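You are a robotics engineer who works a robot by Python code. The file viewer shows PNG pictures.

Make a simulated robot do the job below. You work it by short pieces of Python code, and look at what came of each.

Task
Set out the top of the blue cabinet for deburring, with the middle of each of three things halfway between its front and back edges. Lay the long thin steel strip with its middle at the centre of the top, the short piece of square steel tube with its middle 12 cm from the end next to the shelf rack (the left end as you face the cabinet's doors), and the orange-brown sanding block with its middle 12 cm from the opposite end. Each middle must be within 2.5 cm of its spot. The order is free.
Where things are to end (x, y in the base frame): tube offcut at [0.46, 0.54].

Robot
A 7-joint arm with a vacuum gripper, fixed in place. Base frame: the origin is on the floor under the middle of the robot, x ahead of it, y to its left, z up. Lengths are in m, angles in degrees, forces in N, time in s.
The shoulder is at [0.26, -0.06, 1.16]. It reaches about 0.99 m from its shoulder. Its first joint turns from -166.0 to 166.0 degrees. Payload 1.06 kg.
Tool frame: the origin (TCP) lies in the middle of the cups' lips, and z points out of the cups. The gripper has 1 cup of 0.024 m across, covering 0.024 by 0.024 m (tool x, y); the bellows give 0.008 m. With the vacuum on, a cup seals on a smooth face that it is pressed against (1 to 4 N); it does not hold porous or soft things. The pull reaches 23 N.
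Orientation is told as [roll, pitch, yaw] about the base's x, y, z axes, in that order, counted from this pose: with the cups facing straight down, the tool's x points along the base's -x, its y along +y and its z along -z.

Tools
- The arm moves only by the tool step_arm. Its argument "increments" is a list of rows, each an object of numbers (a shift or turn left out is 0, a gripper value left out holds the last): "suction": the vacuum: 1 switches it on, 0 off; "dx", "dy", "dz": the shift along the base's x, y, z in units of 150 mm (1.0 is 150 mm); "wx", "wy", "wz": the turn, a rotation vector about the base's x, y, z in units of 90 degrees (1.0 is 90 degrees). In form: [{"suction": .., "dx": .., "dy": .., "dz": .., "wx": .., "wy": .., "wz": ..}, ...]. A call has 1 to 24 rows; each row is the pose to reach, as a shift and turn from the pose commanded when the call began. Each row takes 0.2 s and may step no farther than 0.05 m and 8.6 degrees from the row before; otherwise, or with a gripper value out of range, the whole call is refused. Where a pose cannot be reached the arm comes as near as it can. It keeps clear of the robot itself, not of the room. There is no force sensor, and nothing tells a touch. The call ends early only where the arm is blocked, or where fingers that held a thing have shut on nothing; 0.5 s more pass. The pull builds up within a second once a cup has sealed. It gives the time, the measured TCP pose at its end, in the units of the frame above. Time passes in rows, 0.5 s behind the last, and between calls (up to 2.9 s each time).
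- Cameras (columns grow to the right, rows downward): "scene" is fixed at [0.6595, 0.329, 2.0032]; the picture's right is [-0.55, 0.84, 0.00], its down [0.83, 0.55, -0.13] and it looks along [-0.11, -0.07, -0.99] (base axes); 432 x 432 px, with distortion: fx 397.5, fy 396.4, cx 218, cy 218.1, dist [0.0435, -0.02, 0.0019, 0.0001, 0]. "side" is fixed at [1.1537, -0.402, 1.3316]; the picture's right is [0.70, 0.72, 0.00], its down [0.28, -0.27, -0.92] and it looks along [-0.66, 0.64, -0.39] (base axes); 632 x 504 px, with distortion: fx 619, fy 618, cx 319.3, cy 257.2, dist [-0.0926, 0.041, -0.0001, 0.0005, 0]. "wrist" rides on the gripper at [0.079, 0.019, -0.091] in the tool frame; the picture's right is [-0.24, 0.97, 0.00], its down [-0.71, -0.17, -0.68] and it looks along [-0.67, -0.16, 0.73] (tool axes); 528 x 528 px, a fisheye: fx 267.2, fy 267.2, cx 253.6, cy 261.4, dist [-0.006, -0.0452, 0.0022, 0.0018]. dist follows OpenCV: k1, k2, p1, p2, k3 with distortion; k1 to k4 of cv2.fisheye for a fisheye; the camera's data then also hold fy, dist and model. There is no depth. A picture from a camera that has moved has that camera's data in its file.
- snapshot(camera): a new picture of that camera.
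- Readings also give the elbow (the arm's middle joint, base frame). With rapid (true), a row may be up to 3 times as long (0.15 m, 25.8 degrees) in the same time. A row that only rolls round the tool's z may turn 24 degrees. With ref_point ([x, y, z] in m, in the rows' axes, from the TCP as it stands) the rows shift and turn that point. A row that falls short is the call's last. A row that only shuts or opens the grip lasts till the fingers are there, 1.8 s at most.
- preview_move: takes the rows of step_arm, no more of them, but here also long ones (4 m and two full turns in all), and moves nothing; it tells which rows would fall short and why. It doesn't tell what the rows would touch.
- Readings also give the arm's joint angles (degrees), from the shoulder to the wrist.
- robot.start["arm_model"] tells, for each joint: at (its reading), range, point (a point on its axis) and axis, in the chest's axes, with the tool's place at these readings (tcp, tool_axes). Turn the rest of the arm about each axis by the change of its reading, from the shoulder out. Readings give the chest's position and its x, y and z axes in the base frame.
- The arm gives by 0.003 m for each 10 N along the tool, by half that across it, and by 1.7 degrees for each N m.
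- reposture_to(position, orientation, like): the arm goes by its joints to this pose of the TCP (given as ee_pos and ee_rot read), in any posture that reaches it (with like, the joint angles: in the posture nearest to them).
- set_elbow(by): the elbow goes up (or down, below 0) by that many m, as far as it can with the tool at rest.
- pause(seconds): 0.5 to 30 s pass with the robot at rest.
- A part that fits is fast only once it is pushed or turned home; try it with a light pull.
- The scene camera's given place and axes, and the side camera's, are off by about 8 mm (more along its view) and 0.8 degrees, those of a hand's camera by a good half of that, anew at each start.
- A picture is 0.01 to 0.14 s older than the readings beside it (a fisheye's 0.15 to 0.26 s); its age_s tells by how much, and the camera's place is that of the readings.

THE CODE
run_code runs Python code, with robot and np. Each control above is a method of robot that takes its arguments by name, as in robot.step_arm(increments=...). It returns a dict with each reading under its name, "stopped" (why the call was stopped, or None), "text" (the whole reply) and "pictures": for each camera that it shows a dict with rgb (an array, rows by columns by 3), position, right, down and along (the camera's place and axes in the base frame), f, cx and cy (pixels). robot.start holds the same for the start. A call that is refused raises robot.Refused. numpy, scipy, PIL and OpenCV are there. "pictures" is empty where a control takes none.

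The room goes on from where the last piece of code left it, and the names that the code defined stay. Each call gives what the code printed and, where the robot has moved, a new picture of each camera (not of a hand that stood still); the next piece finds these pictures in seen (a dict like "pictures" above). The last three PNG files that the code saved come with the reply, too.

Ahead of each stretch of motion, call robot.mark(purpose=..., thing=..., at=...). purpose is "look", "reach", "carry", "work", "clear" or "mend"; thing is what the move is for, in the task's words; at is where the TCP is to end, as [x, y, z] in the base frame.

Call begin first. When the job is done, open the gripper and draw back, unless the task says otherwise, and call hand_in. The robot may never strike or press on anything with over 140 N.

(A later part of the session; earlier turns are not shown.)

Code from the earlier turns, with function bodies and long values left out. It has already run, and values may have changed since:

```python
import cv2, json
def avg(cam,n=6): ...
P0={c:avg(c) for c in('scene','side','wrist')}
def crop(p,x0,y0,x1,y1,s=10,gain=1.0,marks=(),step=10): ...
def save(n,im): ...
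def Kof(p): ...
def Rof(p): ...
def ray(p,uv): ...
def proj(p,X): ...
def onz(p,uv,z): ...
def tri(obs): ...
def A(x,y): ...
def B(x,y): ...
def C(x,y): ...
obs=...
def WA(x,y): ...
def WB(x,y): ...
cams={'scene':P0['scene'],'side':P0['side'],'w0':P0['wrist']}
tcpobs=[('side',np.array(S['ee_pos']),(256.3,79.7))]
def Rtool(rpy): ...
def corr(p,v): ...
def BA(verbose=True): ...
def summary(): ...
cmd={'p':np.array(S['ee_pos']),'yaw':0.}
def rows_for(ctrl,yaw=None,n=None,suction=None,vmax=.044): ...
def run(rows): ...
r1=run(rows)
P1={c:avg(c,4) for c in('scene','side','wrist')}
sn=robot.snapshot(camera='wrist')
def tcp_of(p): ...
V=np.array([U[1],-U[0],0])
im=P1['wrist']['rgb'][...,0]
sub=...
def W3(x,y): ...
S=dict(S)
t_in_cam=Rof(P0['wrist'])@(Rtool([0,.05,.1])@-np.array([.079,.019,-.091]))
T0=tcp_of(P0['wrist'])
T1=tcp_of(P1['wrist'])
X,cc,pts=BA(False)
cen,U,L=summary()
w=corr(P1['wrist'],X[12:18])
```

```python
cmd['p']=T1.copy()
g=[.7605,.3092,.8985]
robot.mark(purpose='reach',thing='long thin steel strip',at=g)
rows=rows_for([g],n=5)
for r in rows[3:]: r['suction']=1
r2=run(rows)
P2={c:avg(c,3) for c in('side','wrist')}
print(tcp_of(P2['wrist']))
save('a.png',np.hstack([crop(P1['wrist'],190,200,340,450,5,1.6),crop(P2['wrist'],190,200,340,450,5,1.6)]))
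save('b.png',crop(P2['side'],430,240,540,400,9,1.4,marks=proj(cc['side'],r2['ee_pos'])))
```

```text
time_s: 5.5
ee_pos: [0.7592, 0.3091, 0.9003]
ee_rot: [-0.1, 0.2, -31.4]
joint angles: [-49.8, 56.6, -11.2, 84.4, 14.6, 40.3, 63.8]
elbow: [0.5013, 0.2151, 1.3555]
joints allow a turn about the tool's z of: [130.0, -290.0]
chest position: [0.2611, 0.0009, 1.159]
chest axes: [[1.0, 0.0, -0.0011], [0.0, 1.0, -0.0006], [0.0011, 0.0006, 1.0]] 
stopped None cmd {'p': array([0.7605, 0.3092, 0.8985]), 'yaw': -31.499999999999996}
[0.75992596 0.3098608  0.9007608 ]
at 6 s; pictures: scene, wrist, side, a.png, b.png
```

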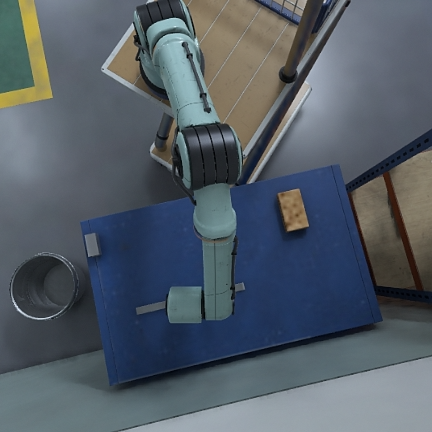

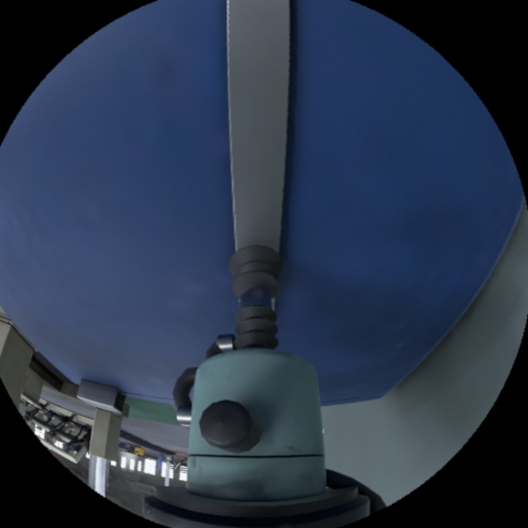

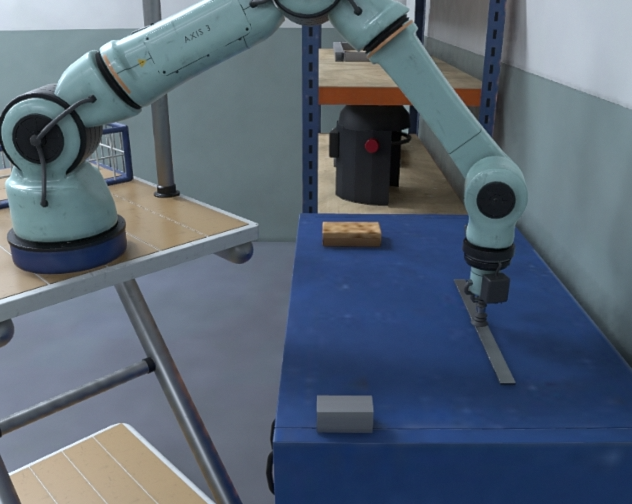

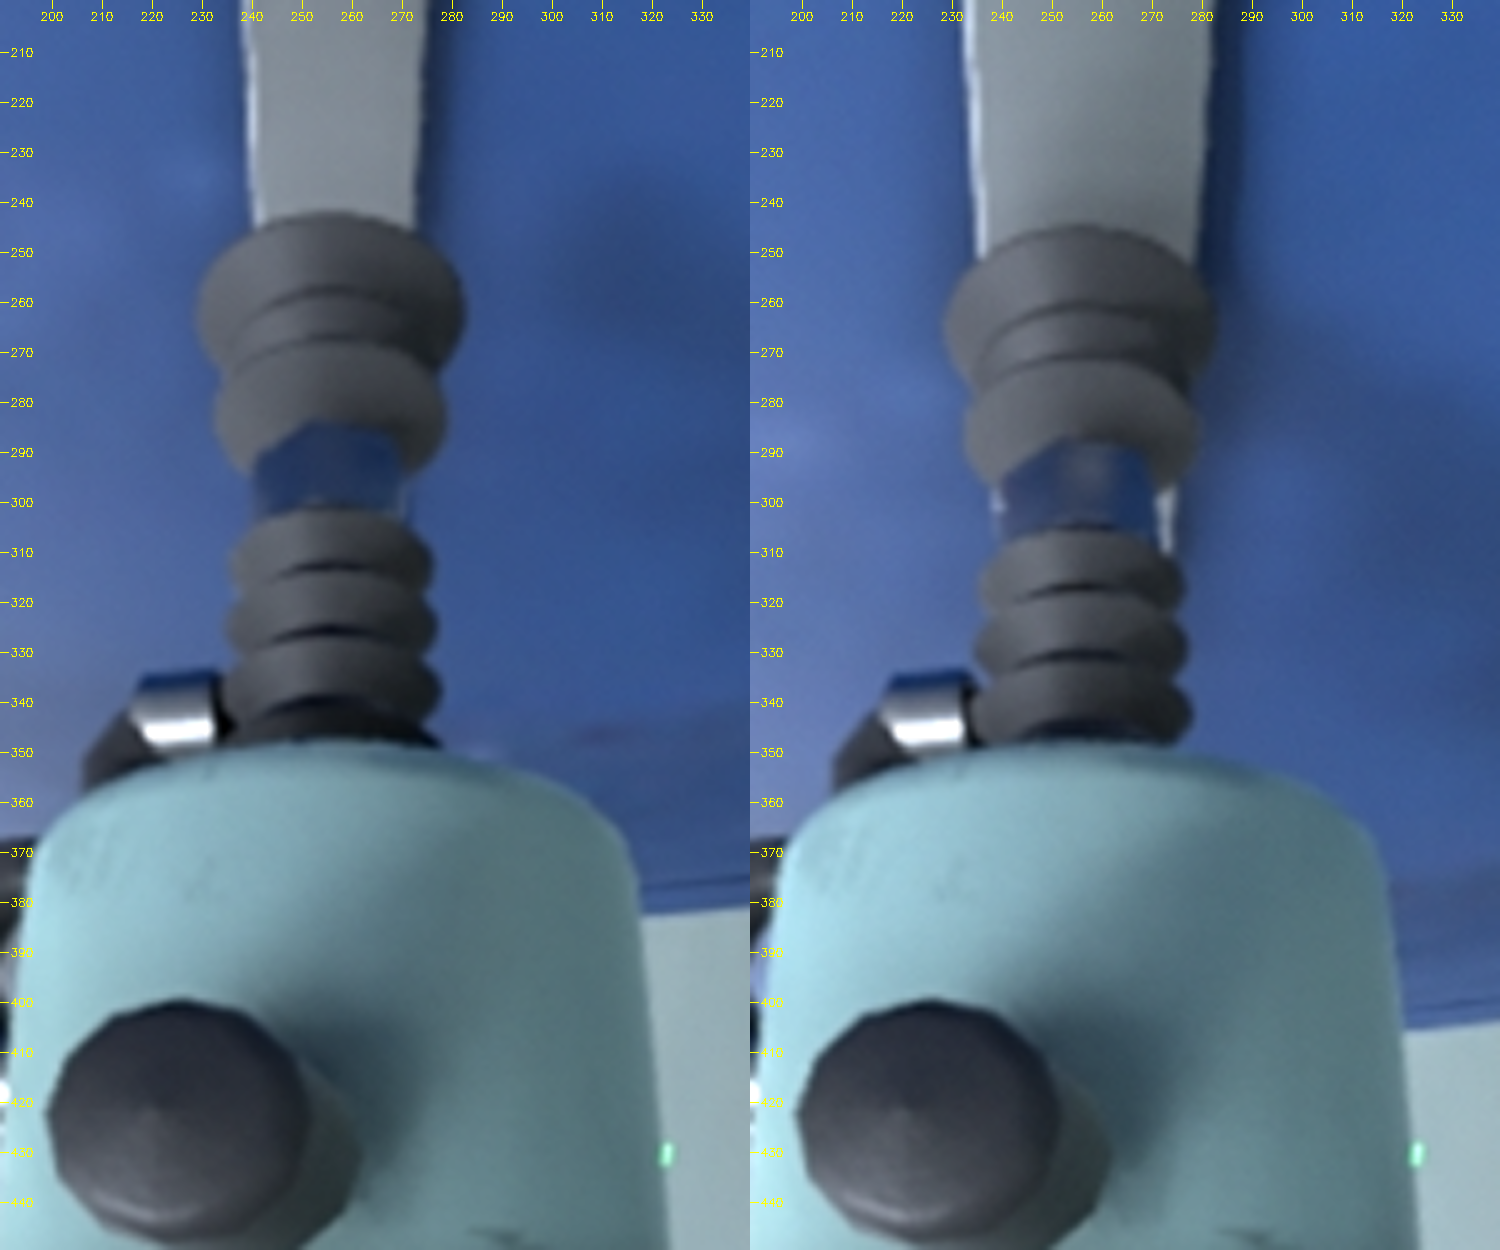

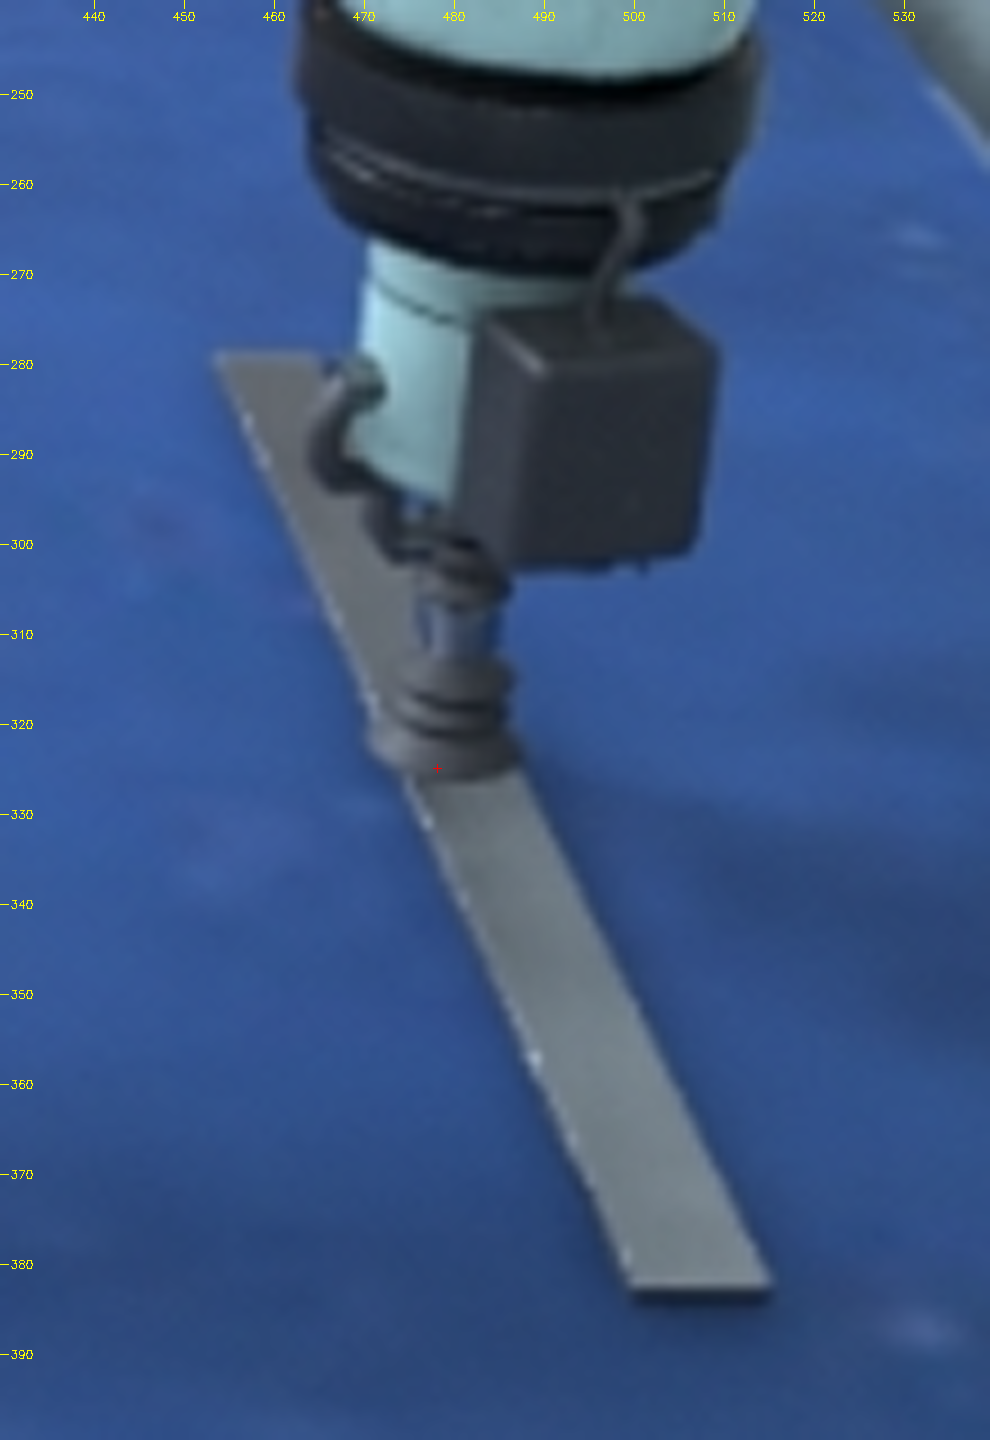

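```python
sc=np.mean([pts['s'+n] for n in('FR','FL','KL','KR')],0)
dS=np.r_[(cen-sc)[:2],0]; gS=cmd['p']+dS
robot.mark(purpose='carry',thing='long thin steel strip',at=[float(gS[0]),float(gS[1]),.901])
r3=run(rows_for([cmd['p']+dS*.14],n=3))
P3={c:avg(c,3) for c in('side','wrist')}
print(tcp_of(P3['wrist']))
sp=np.array([pts['s'+n] for n in('FR','FL','KL','KR')])
save('a.png',np.hstack([crop(P2['wrist'],190,150,340,370,5,1.6),crop(P3['wrist'],190,150,340,370,5,1.6)]))
save('b.png',crop(P3['side'],430,240,540,400,7,1.4,marks=proj(cc['side'],sp+dS*.14)))
```

```text
time_s: 6.6
ee_pos: [0.7437, 0.3158, 0.9006]
ee_rot: [0.0, 0.2, -31.5]
joint angles: [-51.6, 55.8, -11.4, 86.4, 15.1, 39.2, 64.8]
elbow: [0.4935, 0.2195, 1.3611]
joints allow a turn about the tool's z of: [130.0, -290.0]
chest position: [0.2611, 0.0009, 1.159]
chest axes: [[1.0, -0.0001, -0.0011], [0.0001, 1.0, -0.0006], [0.0011, 0.0006, 1.0]] 
stopped None cmd {'p': array([0.74360551, 0.31582308, 0.8985    ]), 'yaw': -31.499999999999996}
[0.7430966  0.31743256 0.89973691]
at 7 s; pictures: scene, wrist, side, a.png, b.png
```

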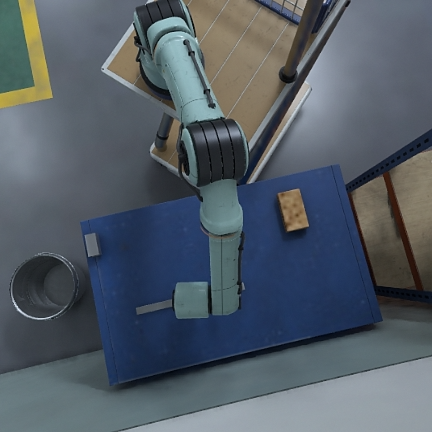

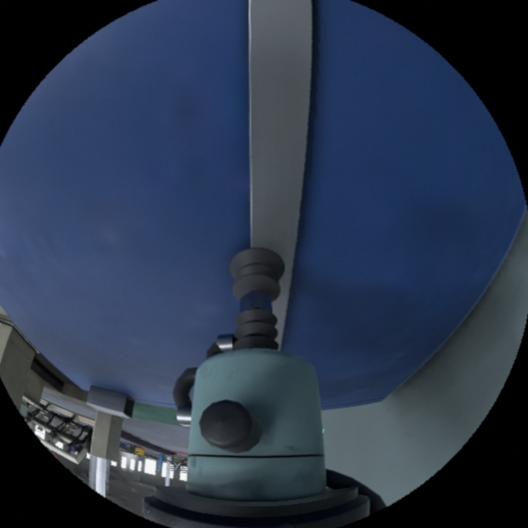

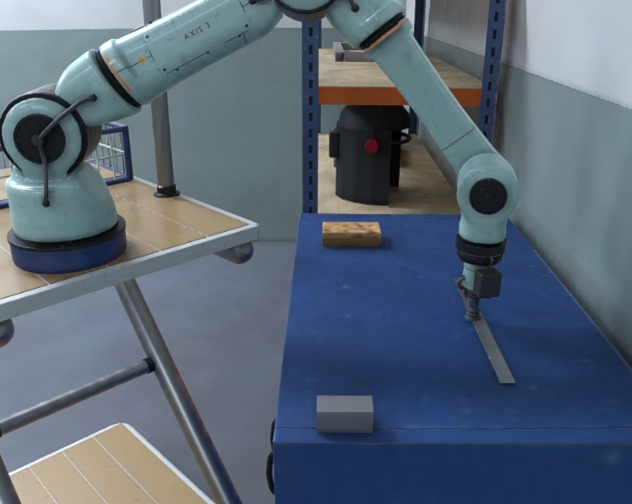

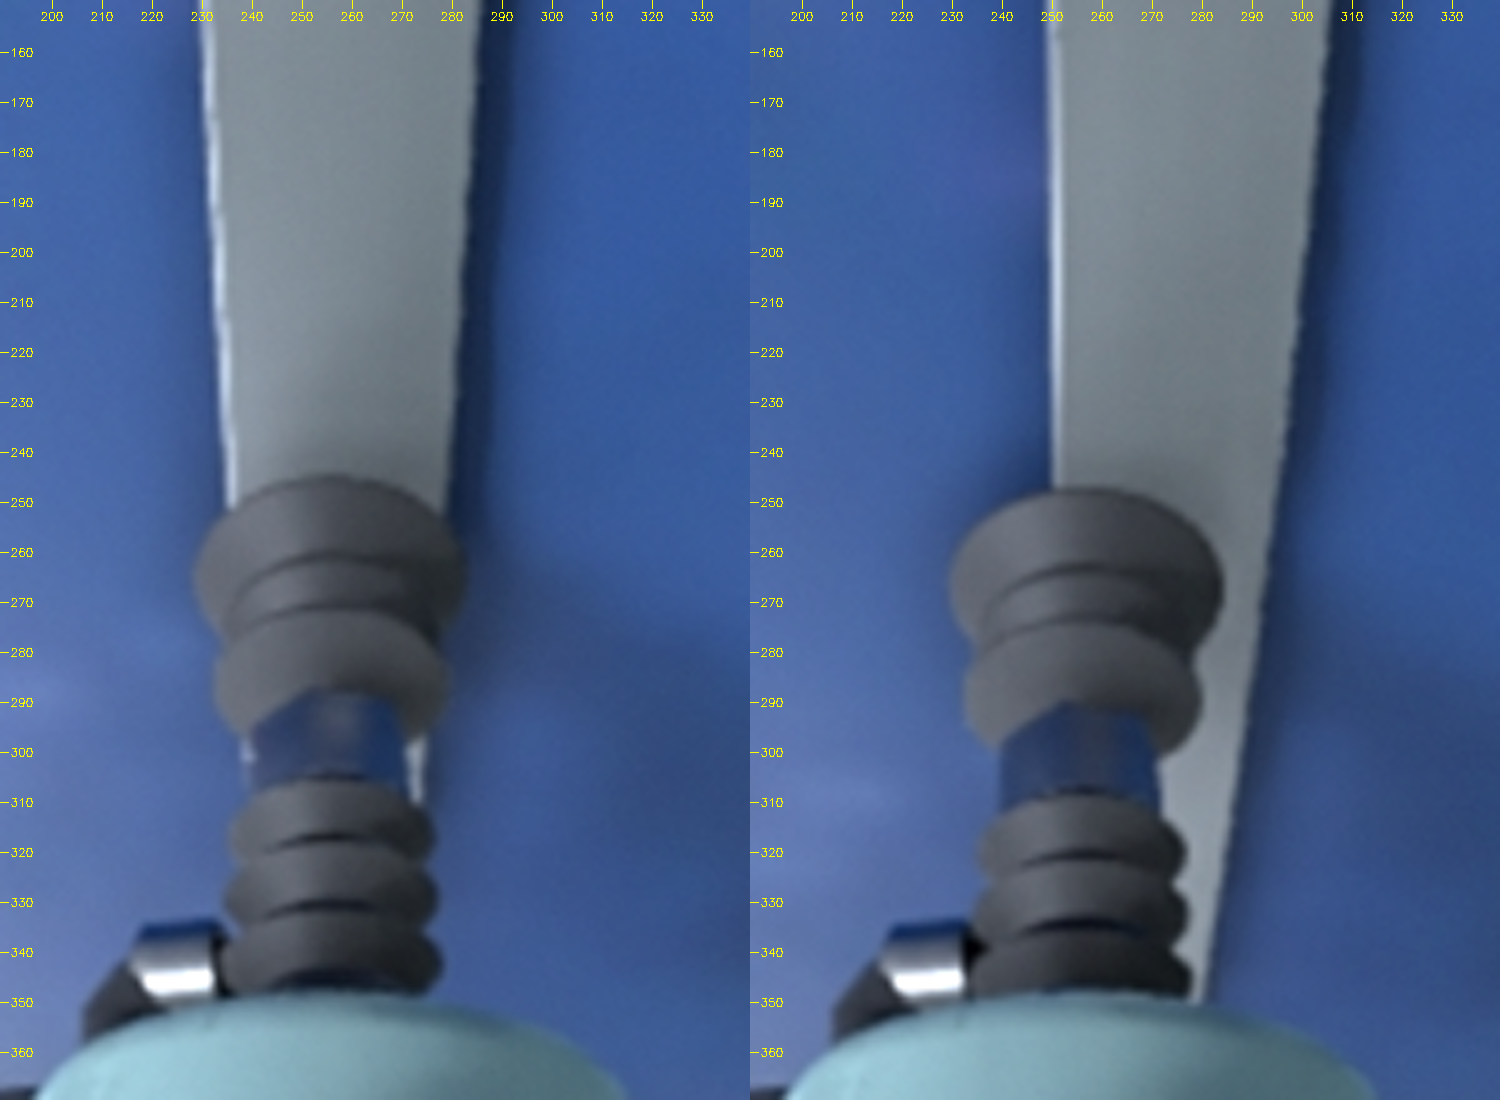

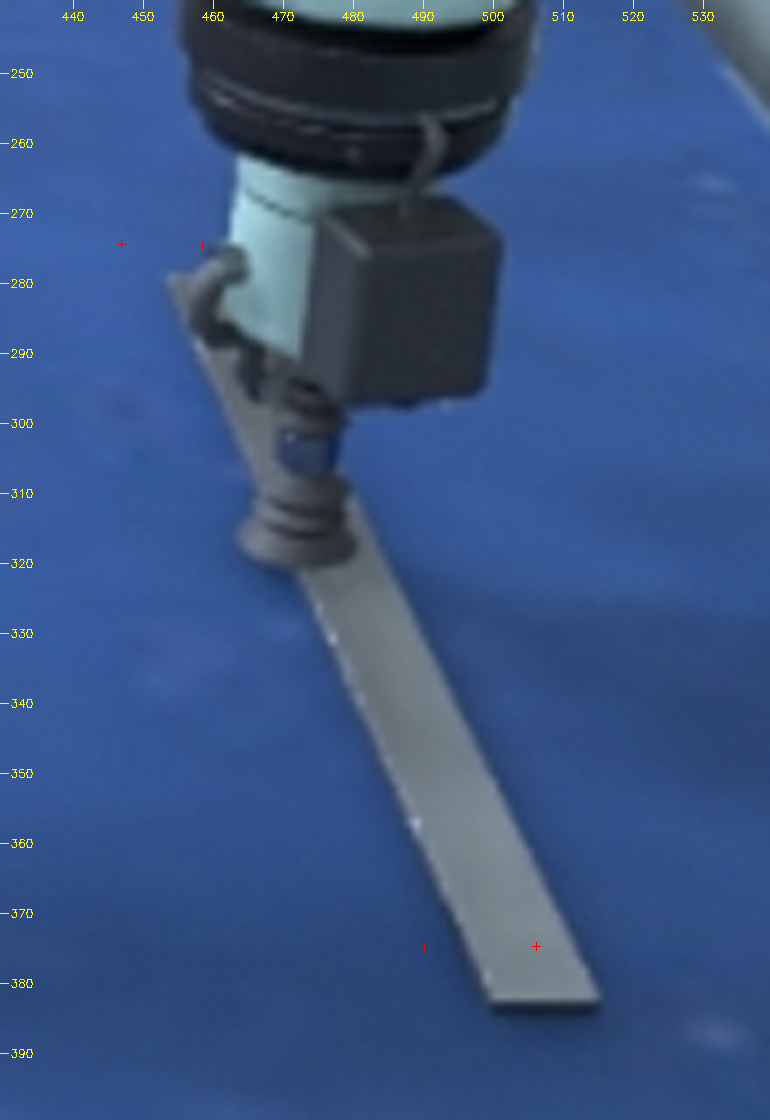

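```python
V=np.array([U[1],-U[0],0])
def at(b,u=0,v=0,z=None):
    p=np.array(b,float)+u*U+v*V
    if z is not None: p[2]=z
    return p
ZP=.9002
g=at(sc,0,.029,ZP)
robot.mark(purpose='mend',thing='long thin steel strip',at=g.tolist())
rows=rows_for([at(cmd['p'],z=.92),at(g,z=.92),g],n=7,suction=0)
r4=run(rows)
P4={c:avg(c,3) for c in('side','wrist')}
print(tcp_of(P4['wrist']))
save('a.png',np.hstack([crop(P1['wrist'],160,150,310,370,5,1.6),crop(P4['wrist'],160,150,310,370,5,1.6)]))
save('b.png',crop(P4['side'],430,240,540,400,7,1.4,marks=proj(cc['side'],sp)))
```

```text
time_s: 8.3
ee_pos: [0.7804, 0.3311, 0.9001]
ee_rot: [-0.1, 0.2, -31.5]
joint angles: [-49.2, 59.6, -10.7, 77.1, 13.4, 44.5, 65.5]
elbow: [0.5104, 0.2209, 1.3329]
joints allow a turn about the tool's z of: [130.0, -290.0]
chest position: [0.2615, 0.0005, 1.1588]
chest axes: [[1.0, 0.0, -0.0012], [0.0, 1.0, -0.0007], [0.0012, 0.0007, 1.0]] 
stopped None cmd {'p': array([0.78087377, 0.33085154, 0.9002    ]), 'yaw': -31.499999999999996}
[0.78009589 0.33206904 0.90038417]
at 8 s; pictures: scene, wrist, side, a.png, b.png
```

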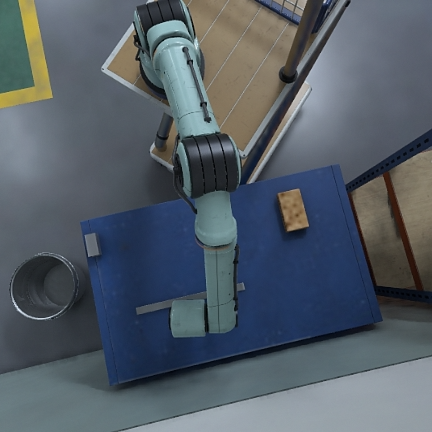

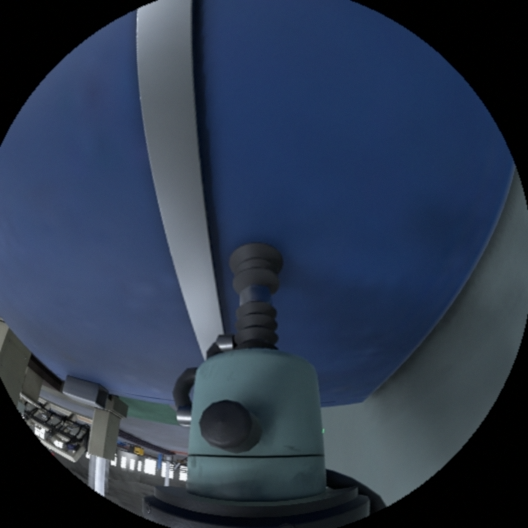

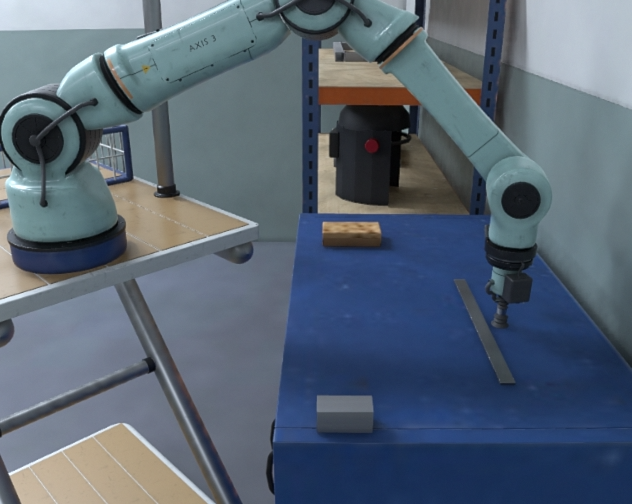

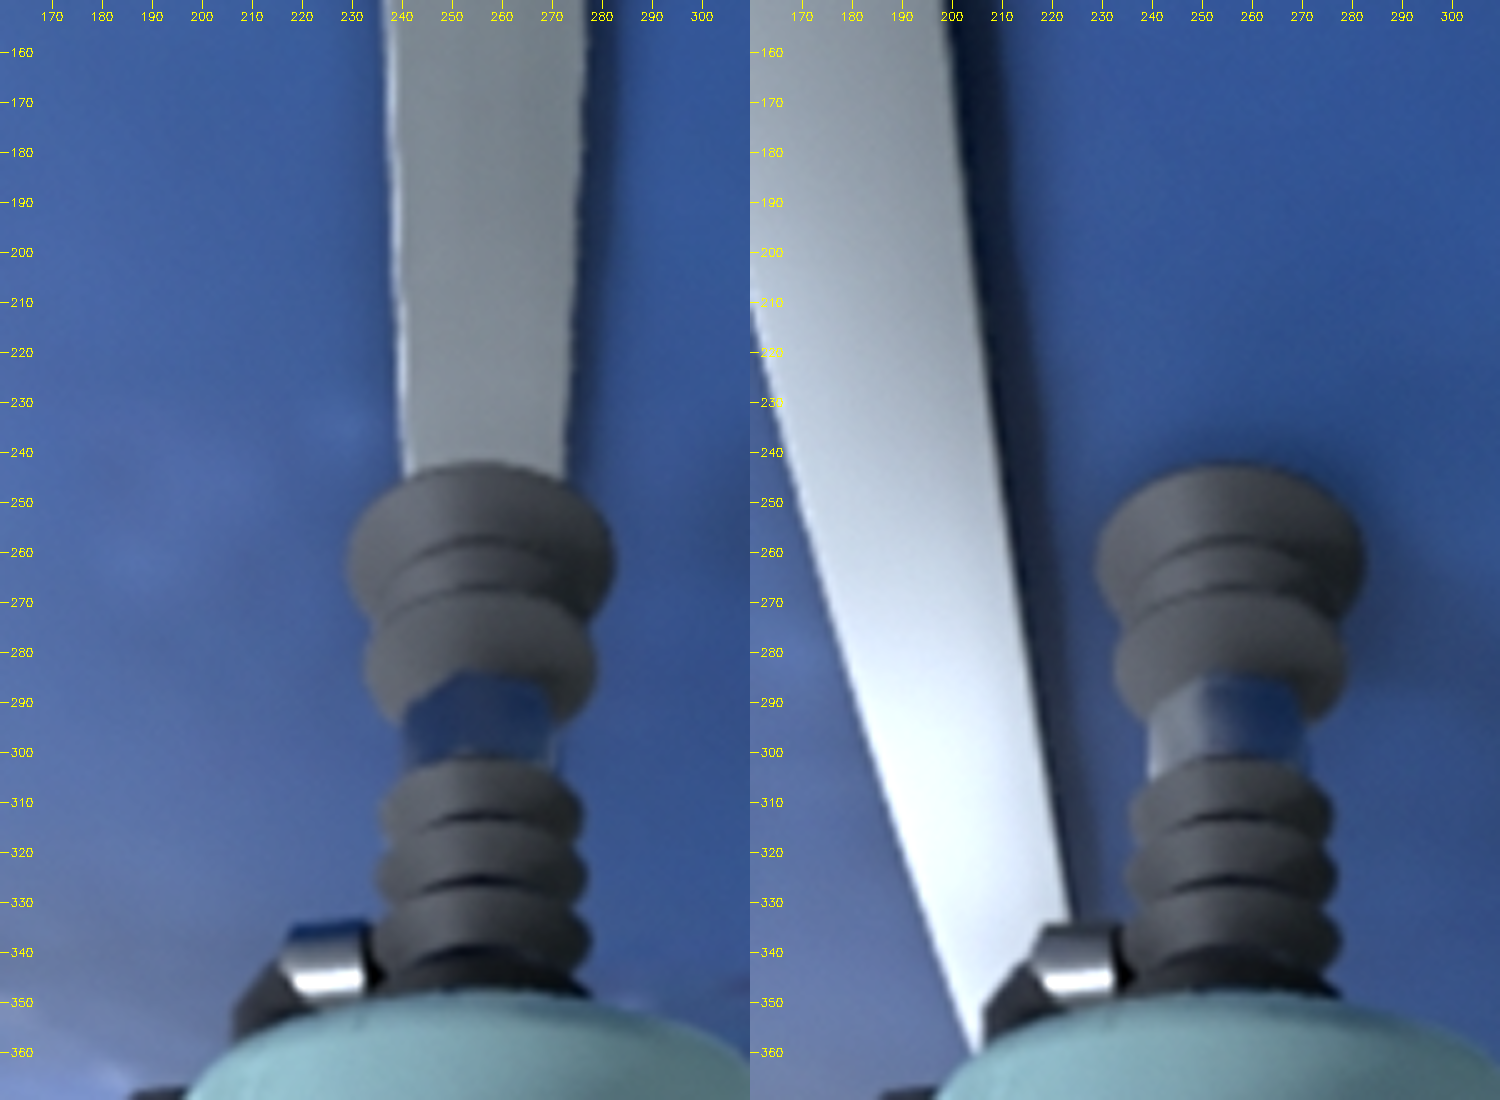

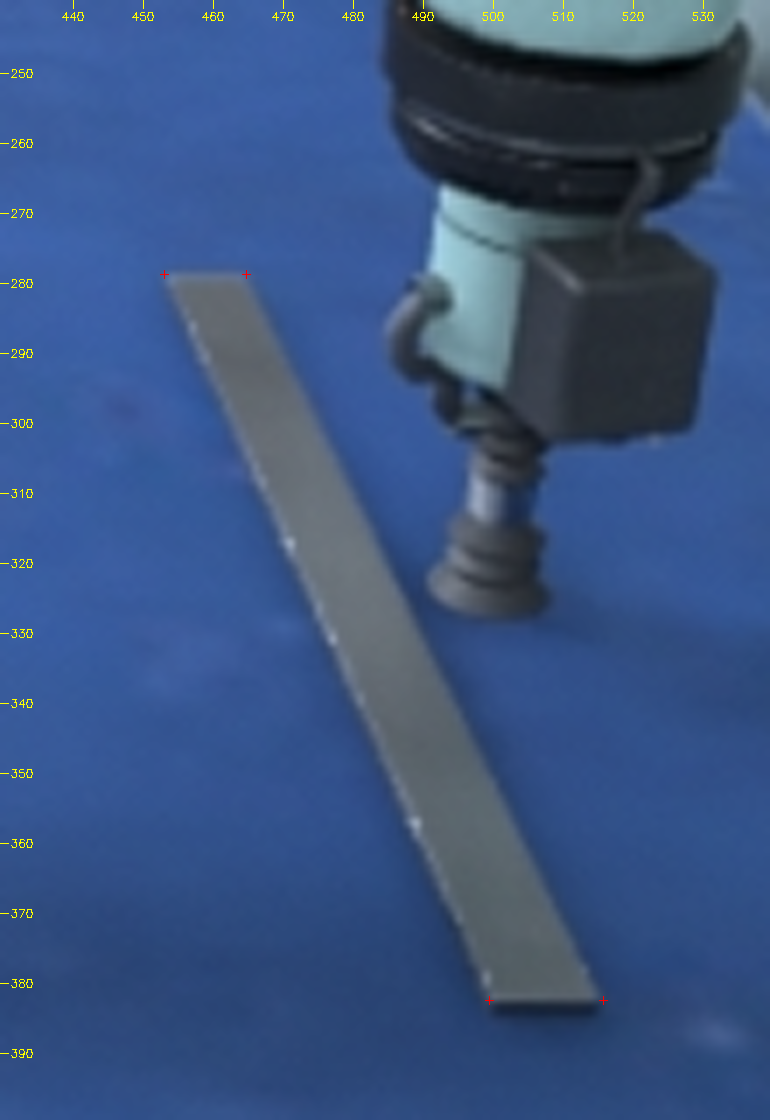

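```python
dv=(cen-sc)@V; print(dv)
g=at(sc,0,dv+.0215,.8999)
robot.mark(purpose='work',thing='long thin steel strip',at=g.tolist())
r5=run(rows_for([g],n=8))
P5={c:avg(c,3) for c in('side','wrist','scene')}
print(tcp_of(P5['wrist']))
save('a.png',np.hstack([crop(P4['wrist'],160,150,310,370,5,1.6),crop(P5['wrist'],160,150,310,370,5,1.6)]))
save('b.png',crop(P5['side'],400,240,530,400,7,1.4,marks=proj(cc['side'],sp+dv*V)))
```

```text
-0.051682466241111696
time_s: 10.3
ee_pos: [0.7381, 0.2889, 0.9]
ee_rot: [-0.1, 0.2, -31.5]
joint angles: [-50.2, 54.0, -11.4, 91.0, 15.6, 36.7, 62.3]
elbow: [0.4963, 0.2095, 1.3706]
joints allow a turn about the tool's z of: [140.0, -300.0]
chest position: [0.2614, 0.0004, 1.1588]
chest axes: [[1.0, 0.0, -0.0011], [0.0, 1.0, -0.0006], [0.0011, 0.0006, 1.0]] 
stopped None cmd {'p': array([0.73909453, 0.28893425, 0.8999    ]), 'yaw': -31.499999999999996}
[0.73704809 0.28984586 0.9001726 ]
at 10 s; pictures: scene, wrist, side, a.png, b.png
```

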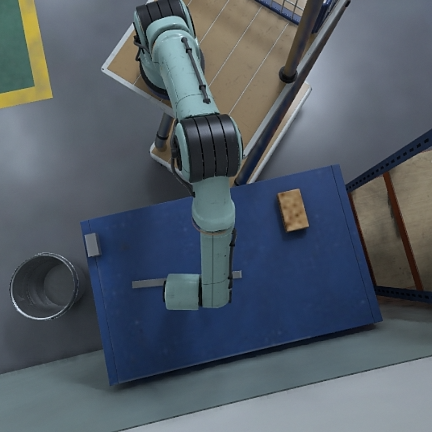

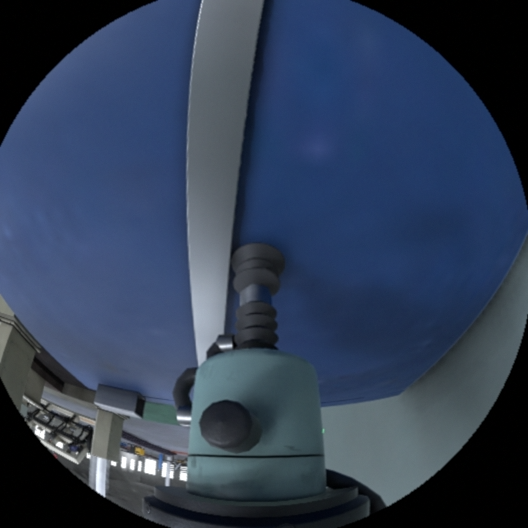

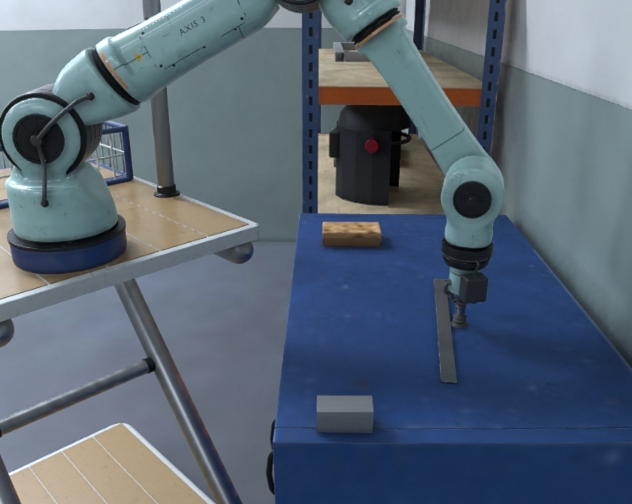

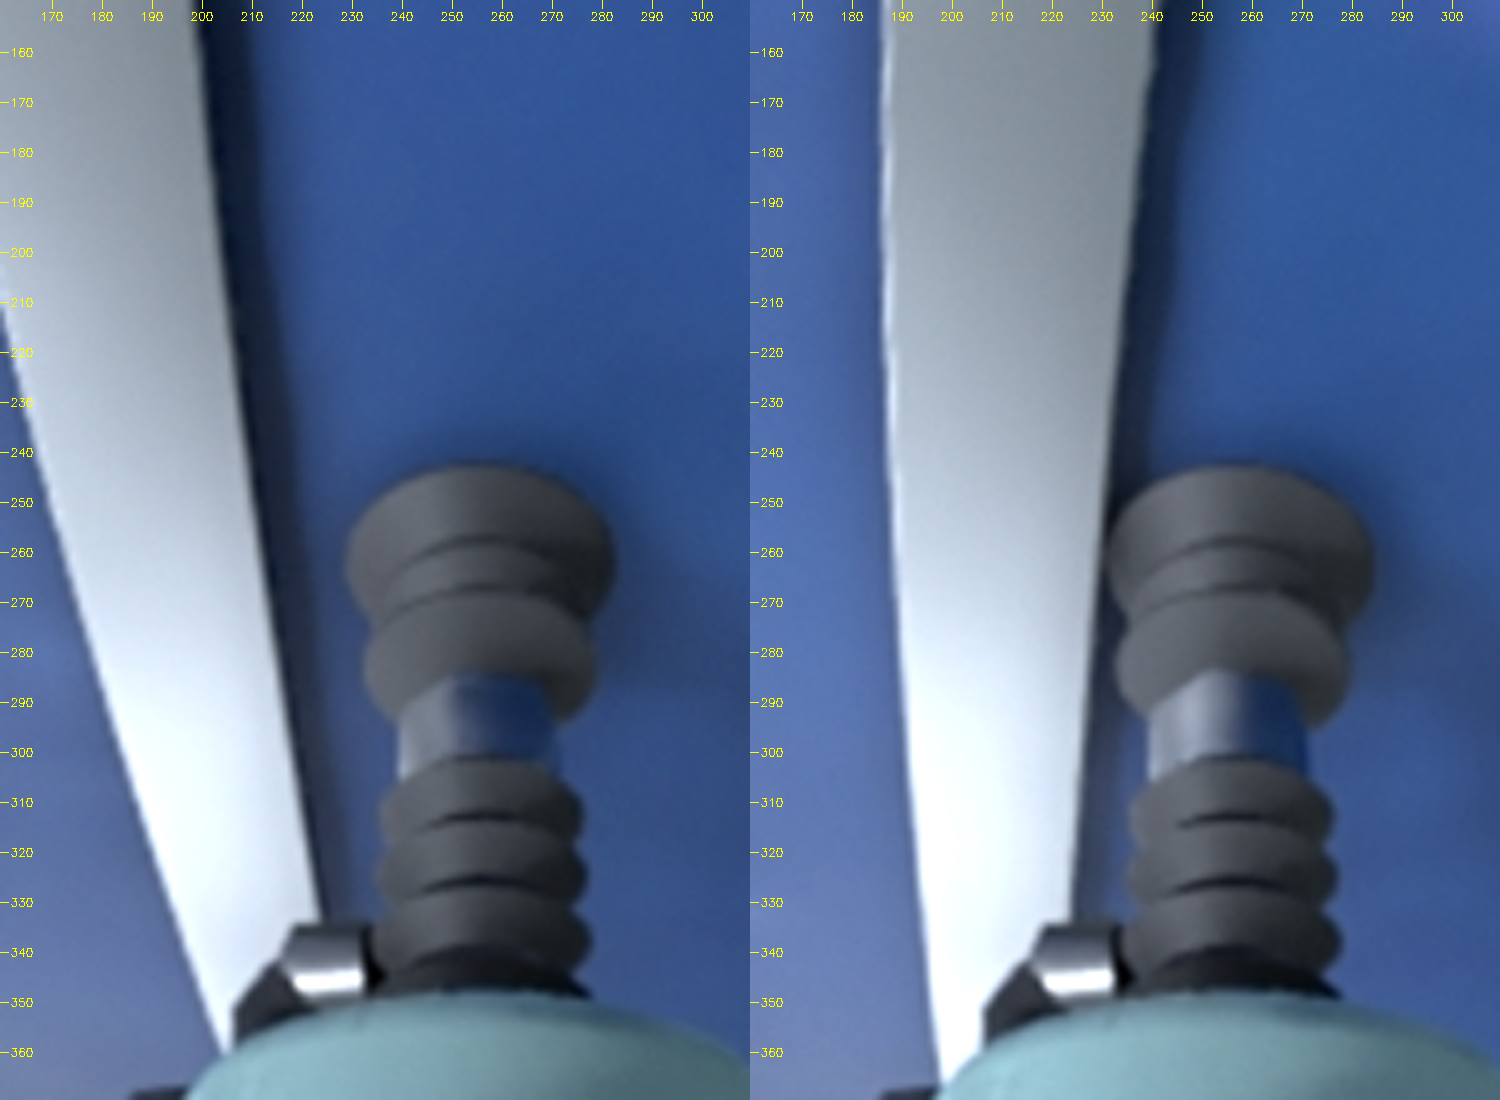

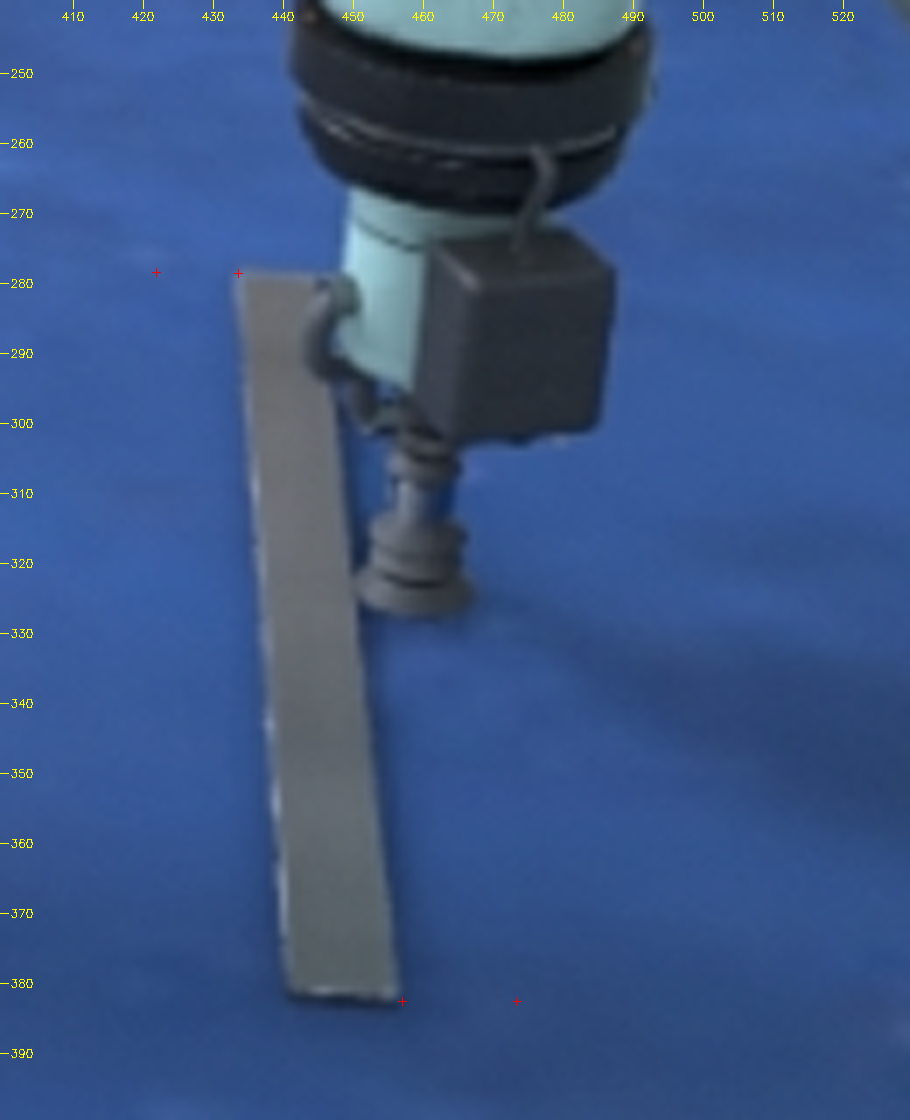

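```python
def uv(p): return np.round([(p-cen)@U,(p-cen)@V],4)
def ortho(p,cam,z,u0=-.40,u1=.40,v0=-.25,v1=.25,res=.0005):
    us=np.arange(u0,u1,res); vs=np.arange(v0,v1,res); uu,vv=np.meshgrid(us,vs)
    Pw=cen+uu.reshape(-1,1)*U+vv.reshape(-1,1)*V; Pw[:,2]=z
    c=(Pw-cam['position'])@Rof(cam).T
    if cam['model']=='fisheye': m=proj(cam,Pw)
    else:
        x=c[:,0]/c[:,2];y=c[:,1]/c[:,2];r2=x*x+y*y;k=cam['dist'];f=1+k[0]*r2+k[1]*r2**2
        m=np.c_[cam['f']*(x*f+2*k[2]*x*y+k[3]*(r2+2*x*x))+cam['cx'],cam['fy']*(y*f+k[2]*(r2+2*y*y)+2*k[3]*x*y)+cam['cy']]
    m=m.reshape(len(vs),len(us),2).astype(np.float32)
    return cv2.remap(p['rgb'].astype(np.float32),m[...,0],m[...,1],cv2.INTER_CUBIC)
def show_ortho(p,cam,z,u0,u1,v0,v1,res=.0005,marks=()):
    im=np.clip(ortho(p,cam,z,u0,u1,v0,v1,res)*1.4,0,255).astype(np.uint8).copy()
    for m in marks: cv2.drawMarker(im,(int(round((m[0]-u0)/res)),int(round((m[1]-v0)/res))),(255,0,0),cv2.MARKER_CROSS,11,1)
    return im
for n,(x,y) in dict(FL=(235,272),FR=(287,992),KR=(400,998)).items():
    print(n,uv(onz(cc['side'],(400+x/7-.5,240+y/7-.5),.904)))
print('cup',uv(cmd['p']))
save('a.png',np.vstack([show_ortho(P5[c],cc[c],.904,-.35,.2,-.08,.08,marks=[(0,0),(-.119,0)]) for c in('scene','side')]))
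```

```text
FL [0.0318 0.0093]
FR [-0.2661 -0.0297]
KR [-0.268  -0.0104]
cup [-0.1189  0.0215]
at 10 s; pictures: a.png
```

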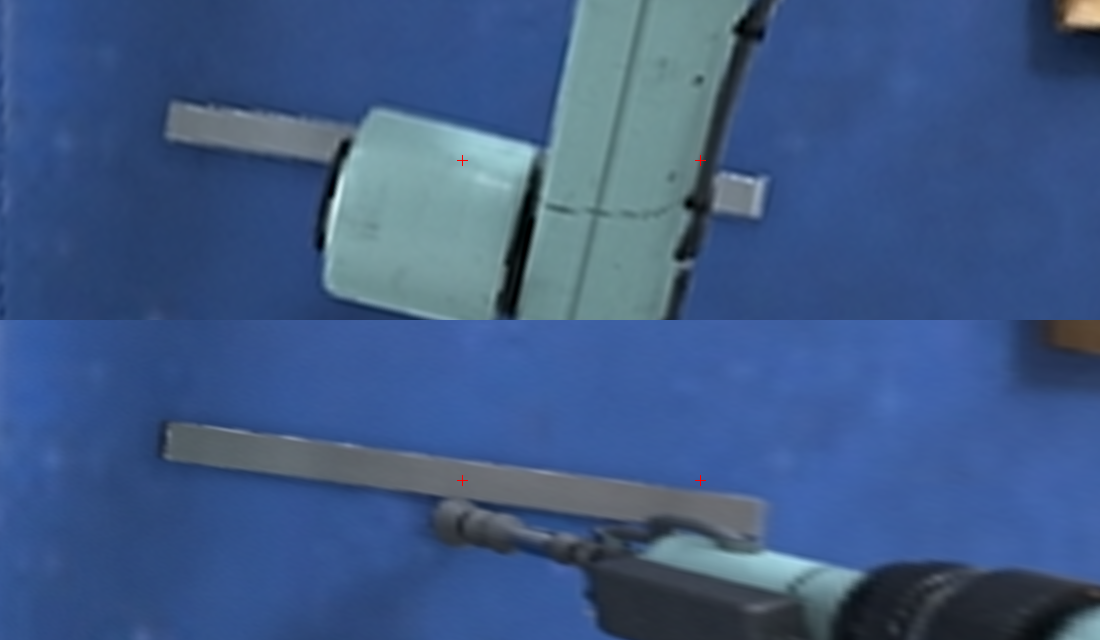

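```python
ZP=.8999
g=at(cen,-.075,.0105,ZP)
robot.mark(purpose='work',thing='long thin steel strip',at=g.tolist())
r6=run(rows_for([at(cen,-.082,.025,ZP),g],n=6))
P6={c:avg(c,3) for c in('side','scene')}
save('a.png',np.vstack([show_ortho(P6[c],cc[c],.904,-.35,.2,-.08,.08,marks=[(0,0),(-.119,0)]) for c in('scene','side')]))
```

```text
time_s: 11.9
ee_pos: [0.7003, 0.3129, 0.902]
ee_rot: [-0.1, 0.2, -31.5]
joint angles: [-55.0, 52.7, -11.7, 94.2, 16.6, 34.9, 65.5]
elbow: [0.4696, 0.2241, 1.3781]
joints allow a turn about the tool's z of: [130.0, -300.0]
chest position: [0.2614, 0.0005, 1.1588]
chest axes: [[1.0, 0.0, -0.0011], [0.0, 1.0, -0.0007], [0.0011, 0.0007, 1.0]] 
stopped None cmd {'p': array([0.70025938, 0.31211075, 0.8999    ]), 'yaw': -31.499999999999996}
at 12 s; pictures: scene, wrist, side, a.png
```

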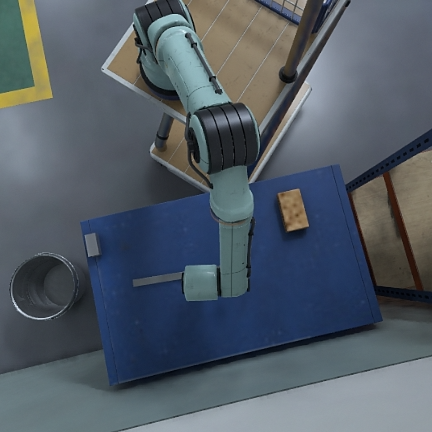

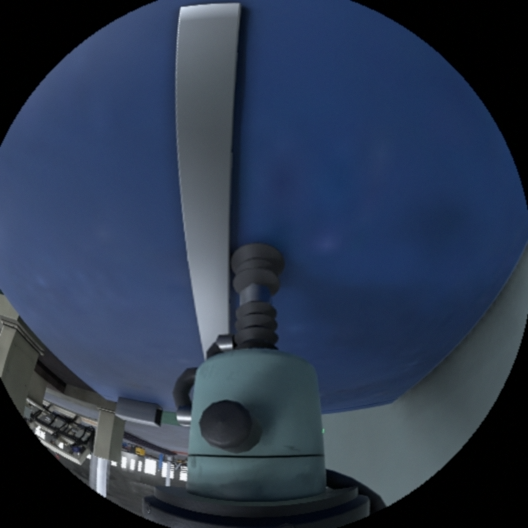

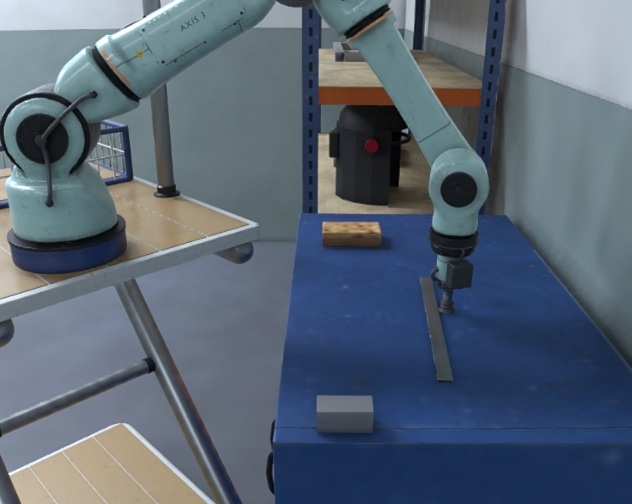

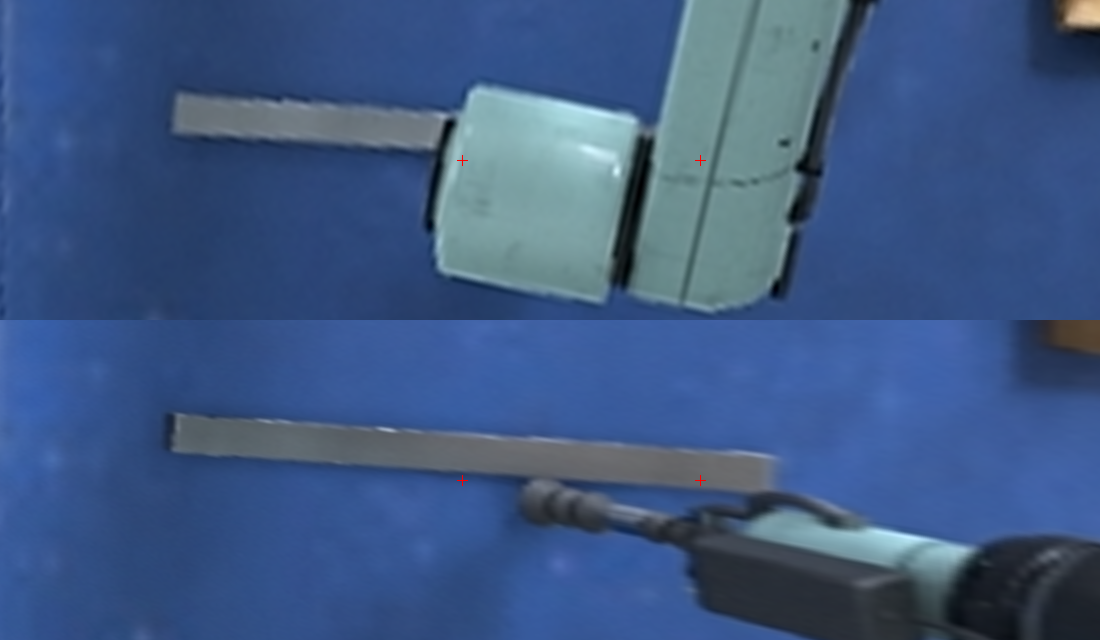

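```python
g=at(cen,-.285,-.0262,ZP)
robot.mark(purpose='reach',thing='long thin steel strip',at=g.tolist())
r7=run(rows_for([at(cen,-.078,.018,.93),at(cen,-.29,-.026,.935),g],n=9))
g=at(cen,-.1615,-.002,ZP)
robot.mark(purpose='work',thing='long thin steel strip',at=g.tolist())
r8=run(rows_for([(cmd['p']+g)/2],n=7))
P8={c:avg(c,3) for c in('side','scene','wrist')}
save('a.png',np.vstack([show_ortho(P8[c],cc[c],.904,-.35,.2,-.08,.08,marks=[(0,0),(-.15,0),(.15,0)]) for c in('scene','side')]))
```

```text
time_s: 14.8
ee_pos: [0.8218, 0.138, 0.9003]
ee_rot: [0.0, 0.2, -31.5]
joint angles: [-32.6, 54.2, -10.1, 90.3, 13.8, 36.8, 47.0]
elbow: [0.5651, 0.1252, 1.3668]
joints allow a turn about the tool's z of: [150.0, -280.0]
chest position: [0.2616, 0.0001, 1.1587]
chest axes: [[1.0, 0.0, -0.0012], [0.0, 1.0, -0.0003], [0.0012, 0.0003, 1.0]] 
stopped None cmd {'p': array([0.82308854, 0.13786986, 0.8999    ]), 'yaw': -31.499999999999996}
time_s: 16.4
ee_pos: [0.7868, 0.1901, 0.8998]
ee_rot: [-0.1, 0.2, -31.5]
joint angles: [-39.2, 53.2, -10.6, 92.8, 14.9, 35.4, 52.1]
elbow: [0.5399, 0.158, 1.3785]
joints allow a turn about the tool's z of: [150.0, -290.0]
chest position: [0.2615, 0.0002, 1.1588]
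chest axes: [[1.0, -0.0001, -0.0012], [0.0001, 1.0, -0.0004], [0.0012, 0.0004, 1.0]] 
stopped None cmd {'p': array([0.78789461, 0.19003172, 0.8999    ]), 'yaw': -31.499999999999996}
at 16 s; pictures: scene, wrist, side, a.png
```

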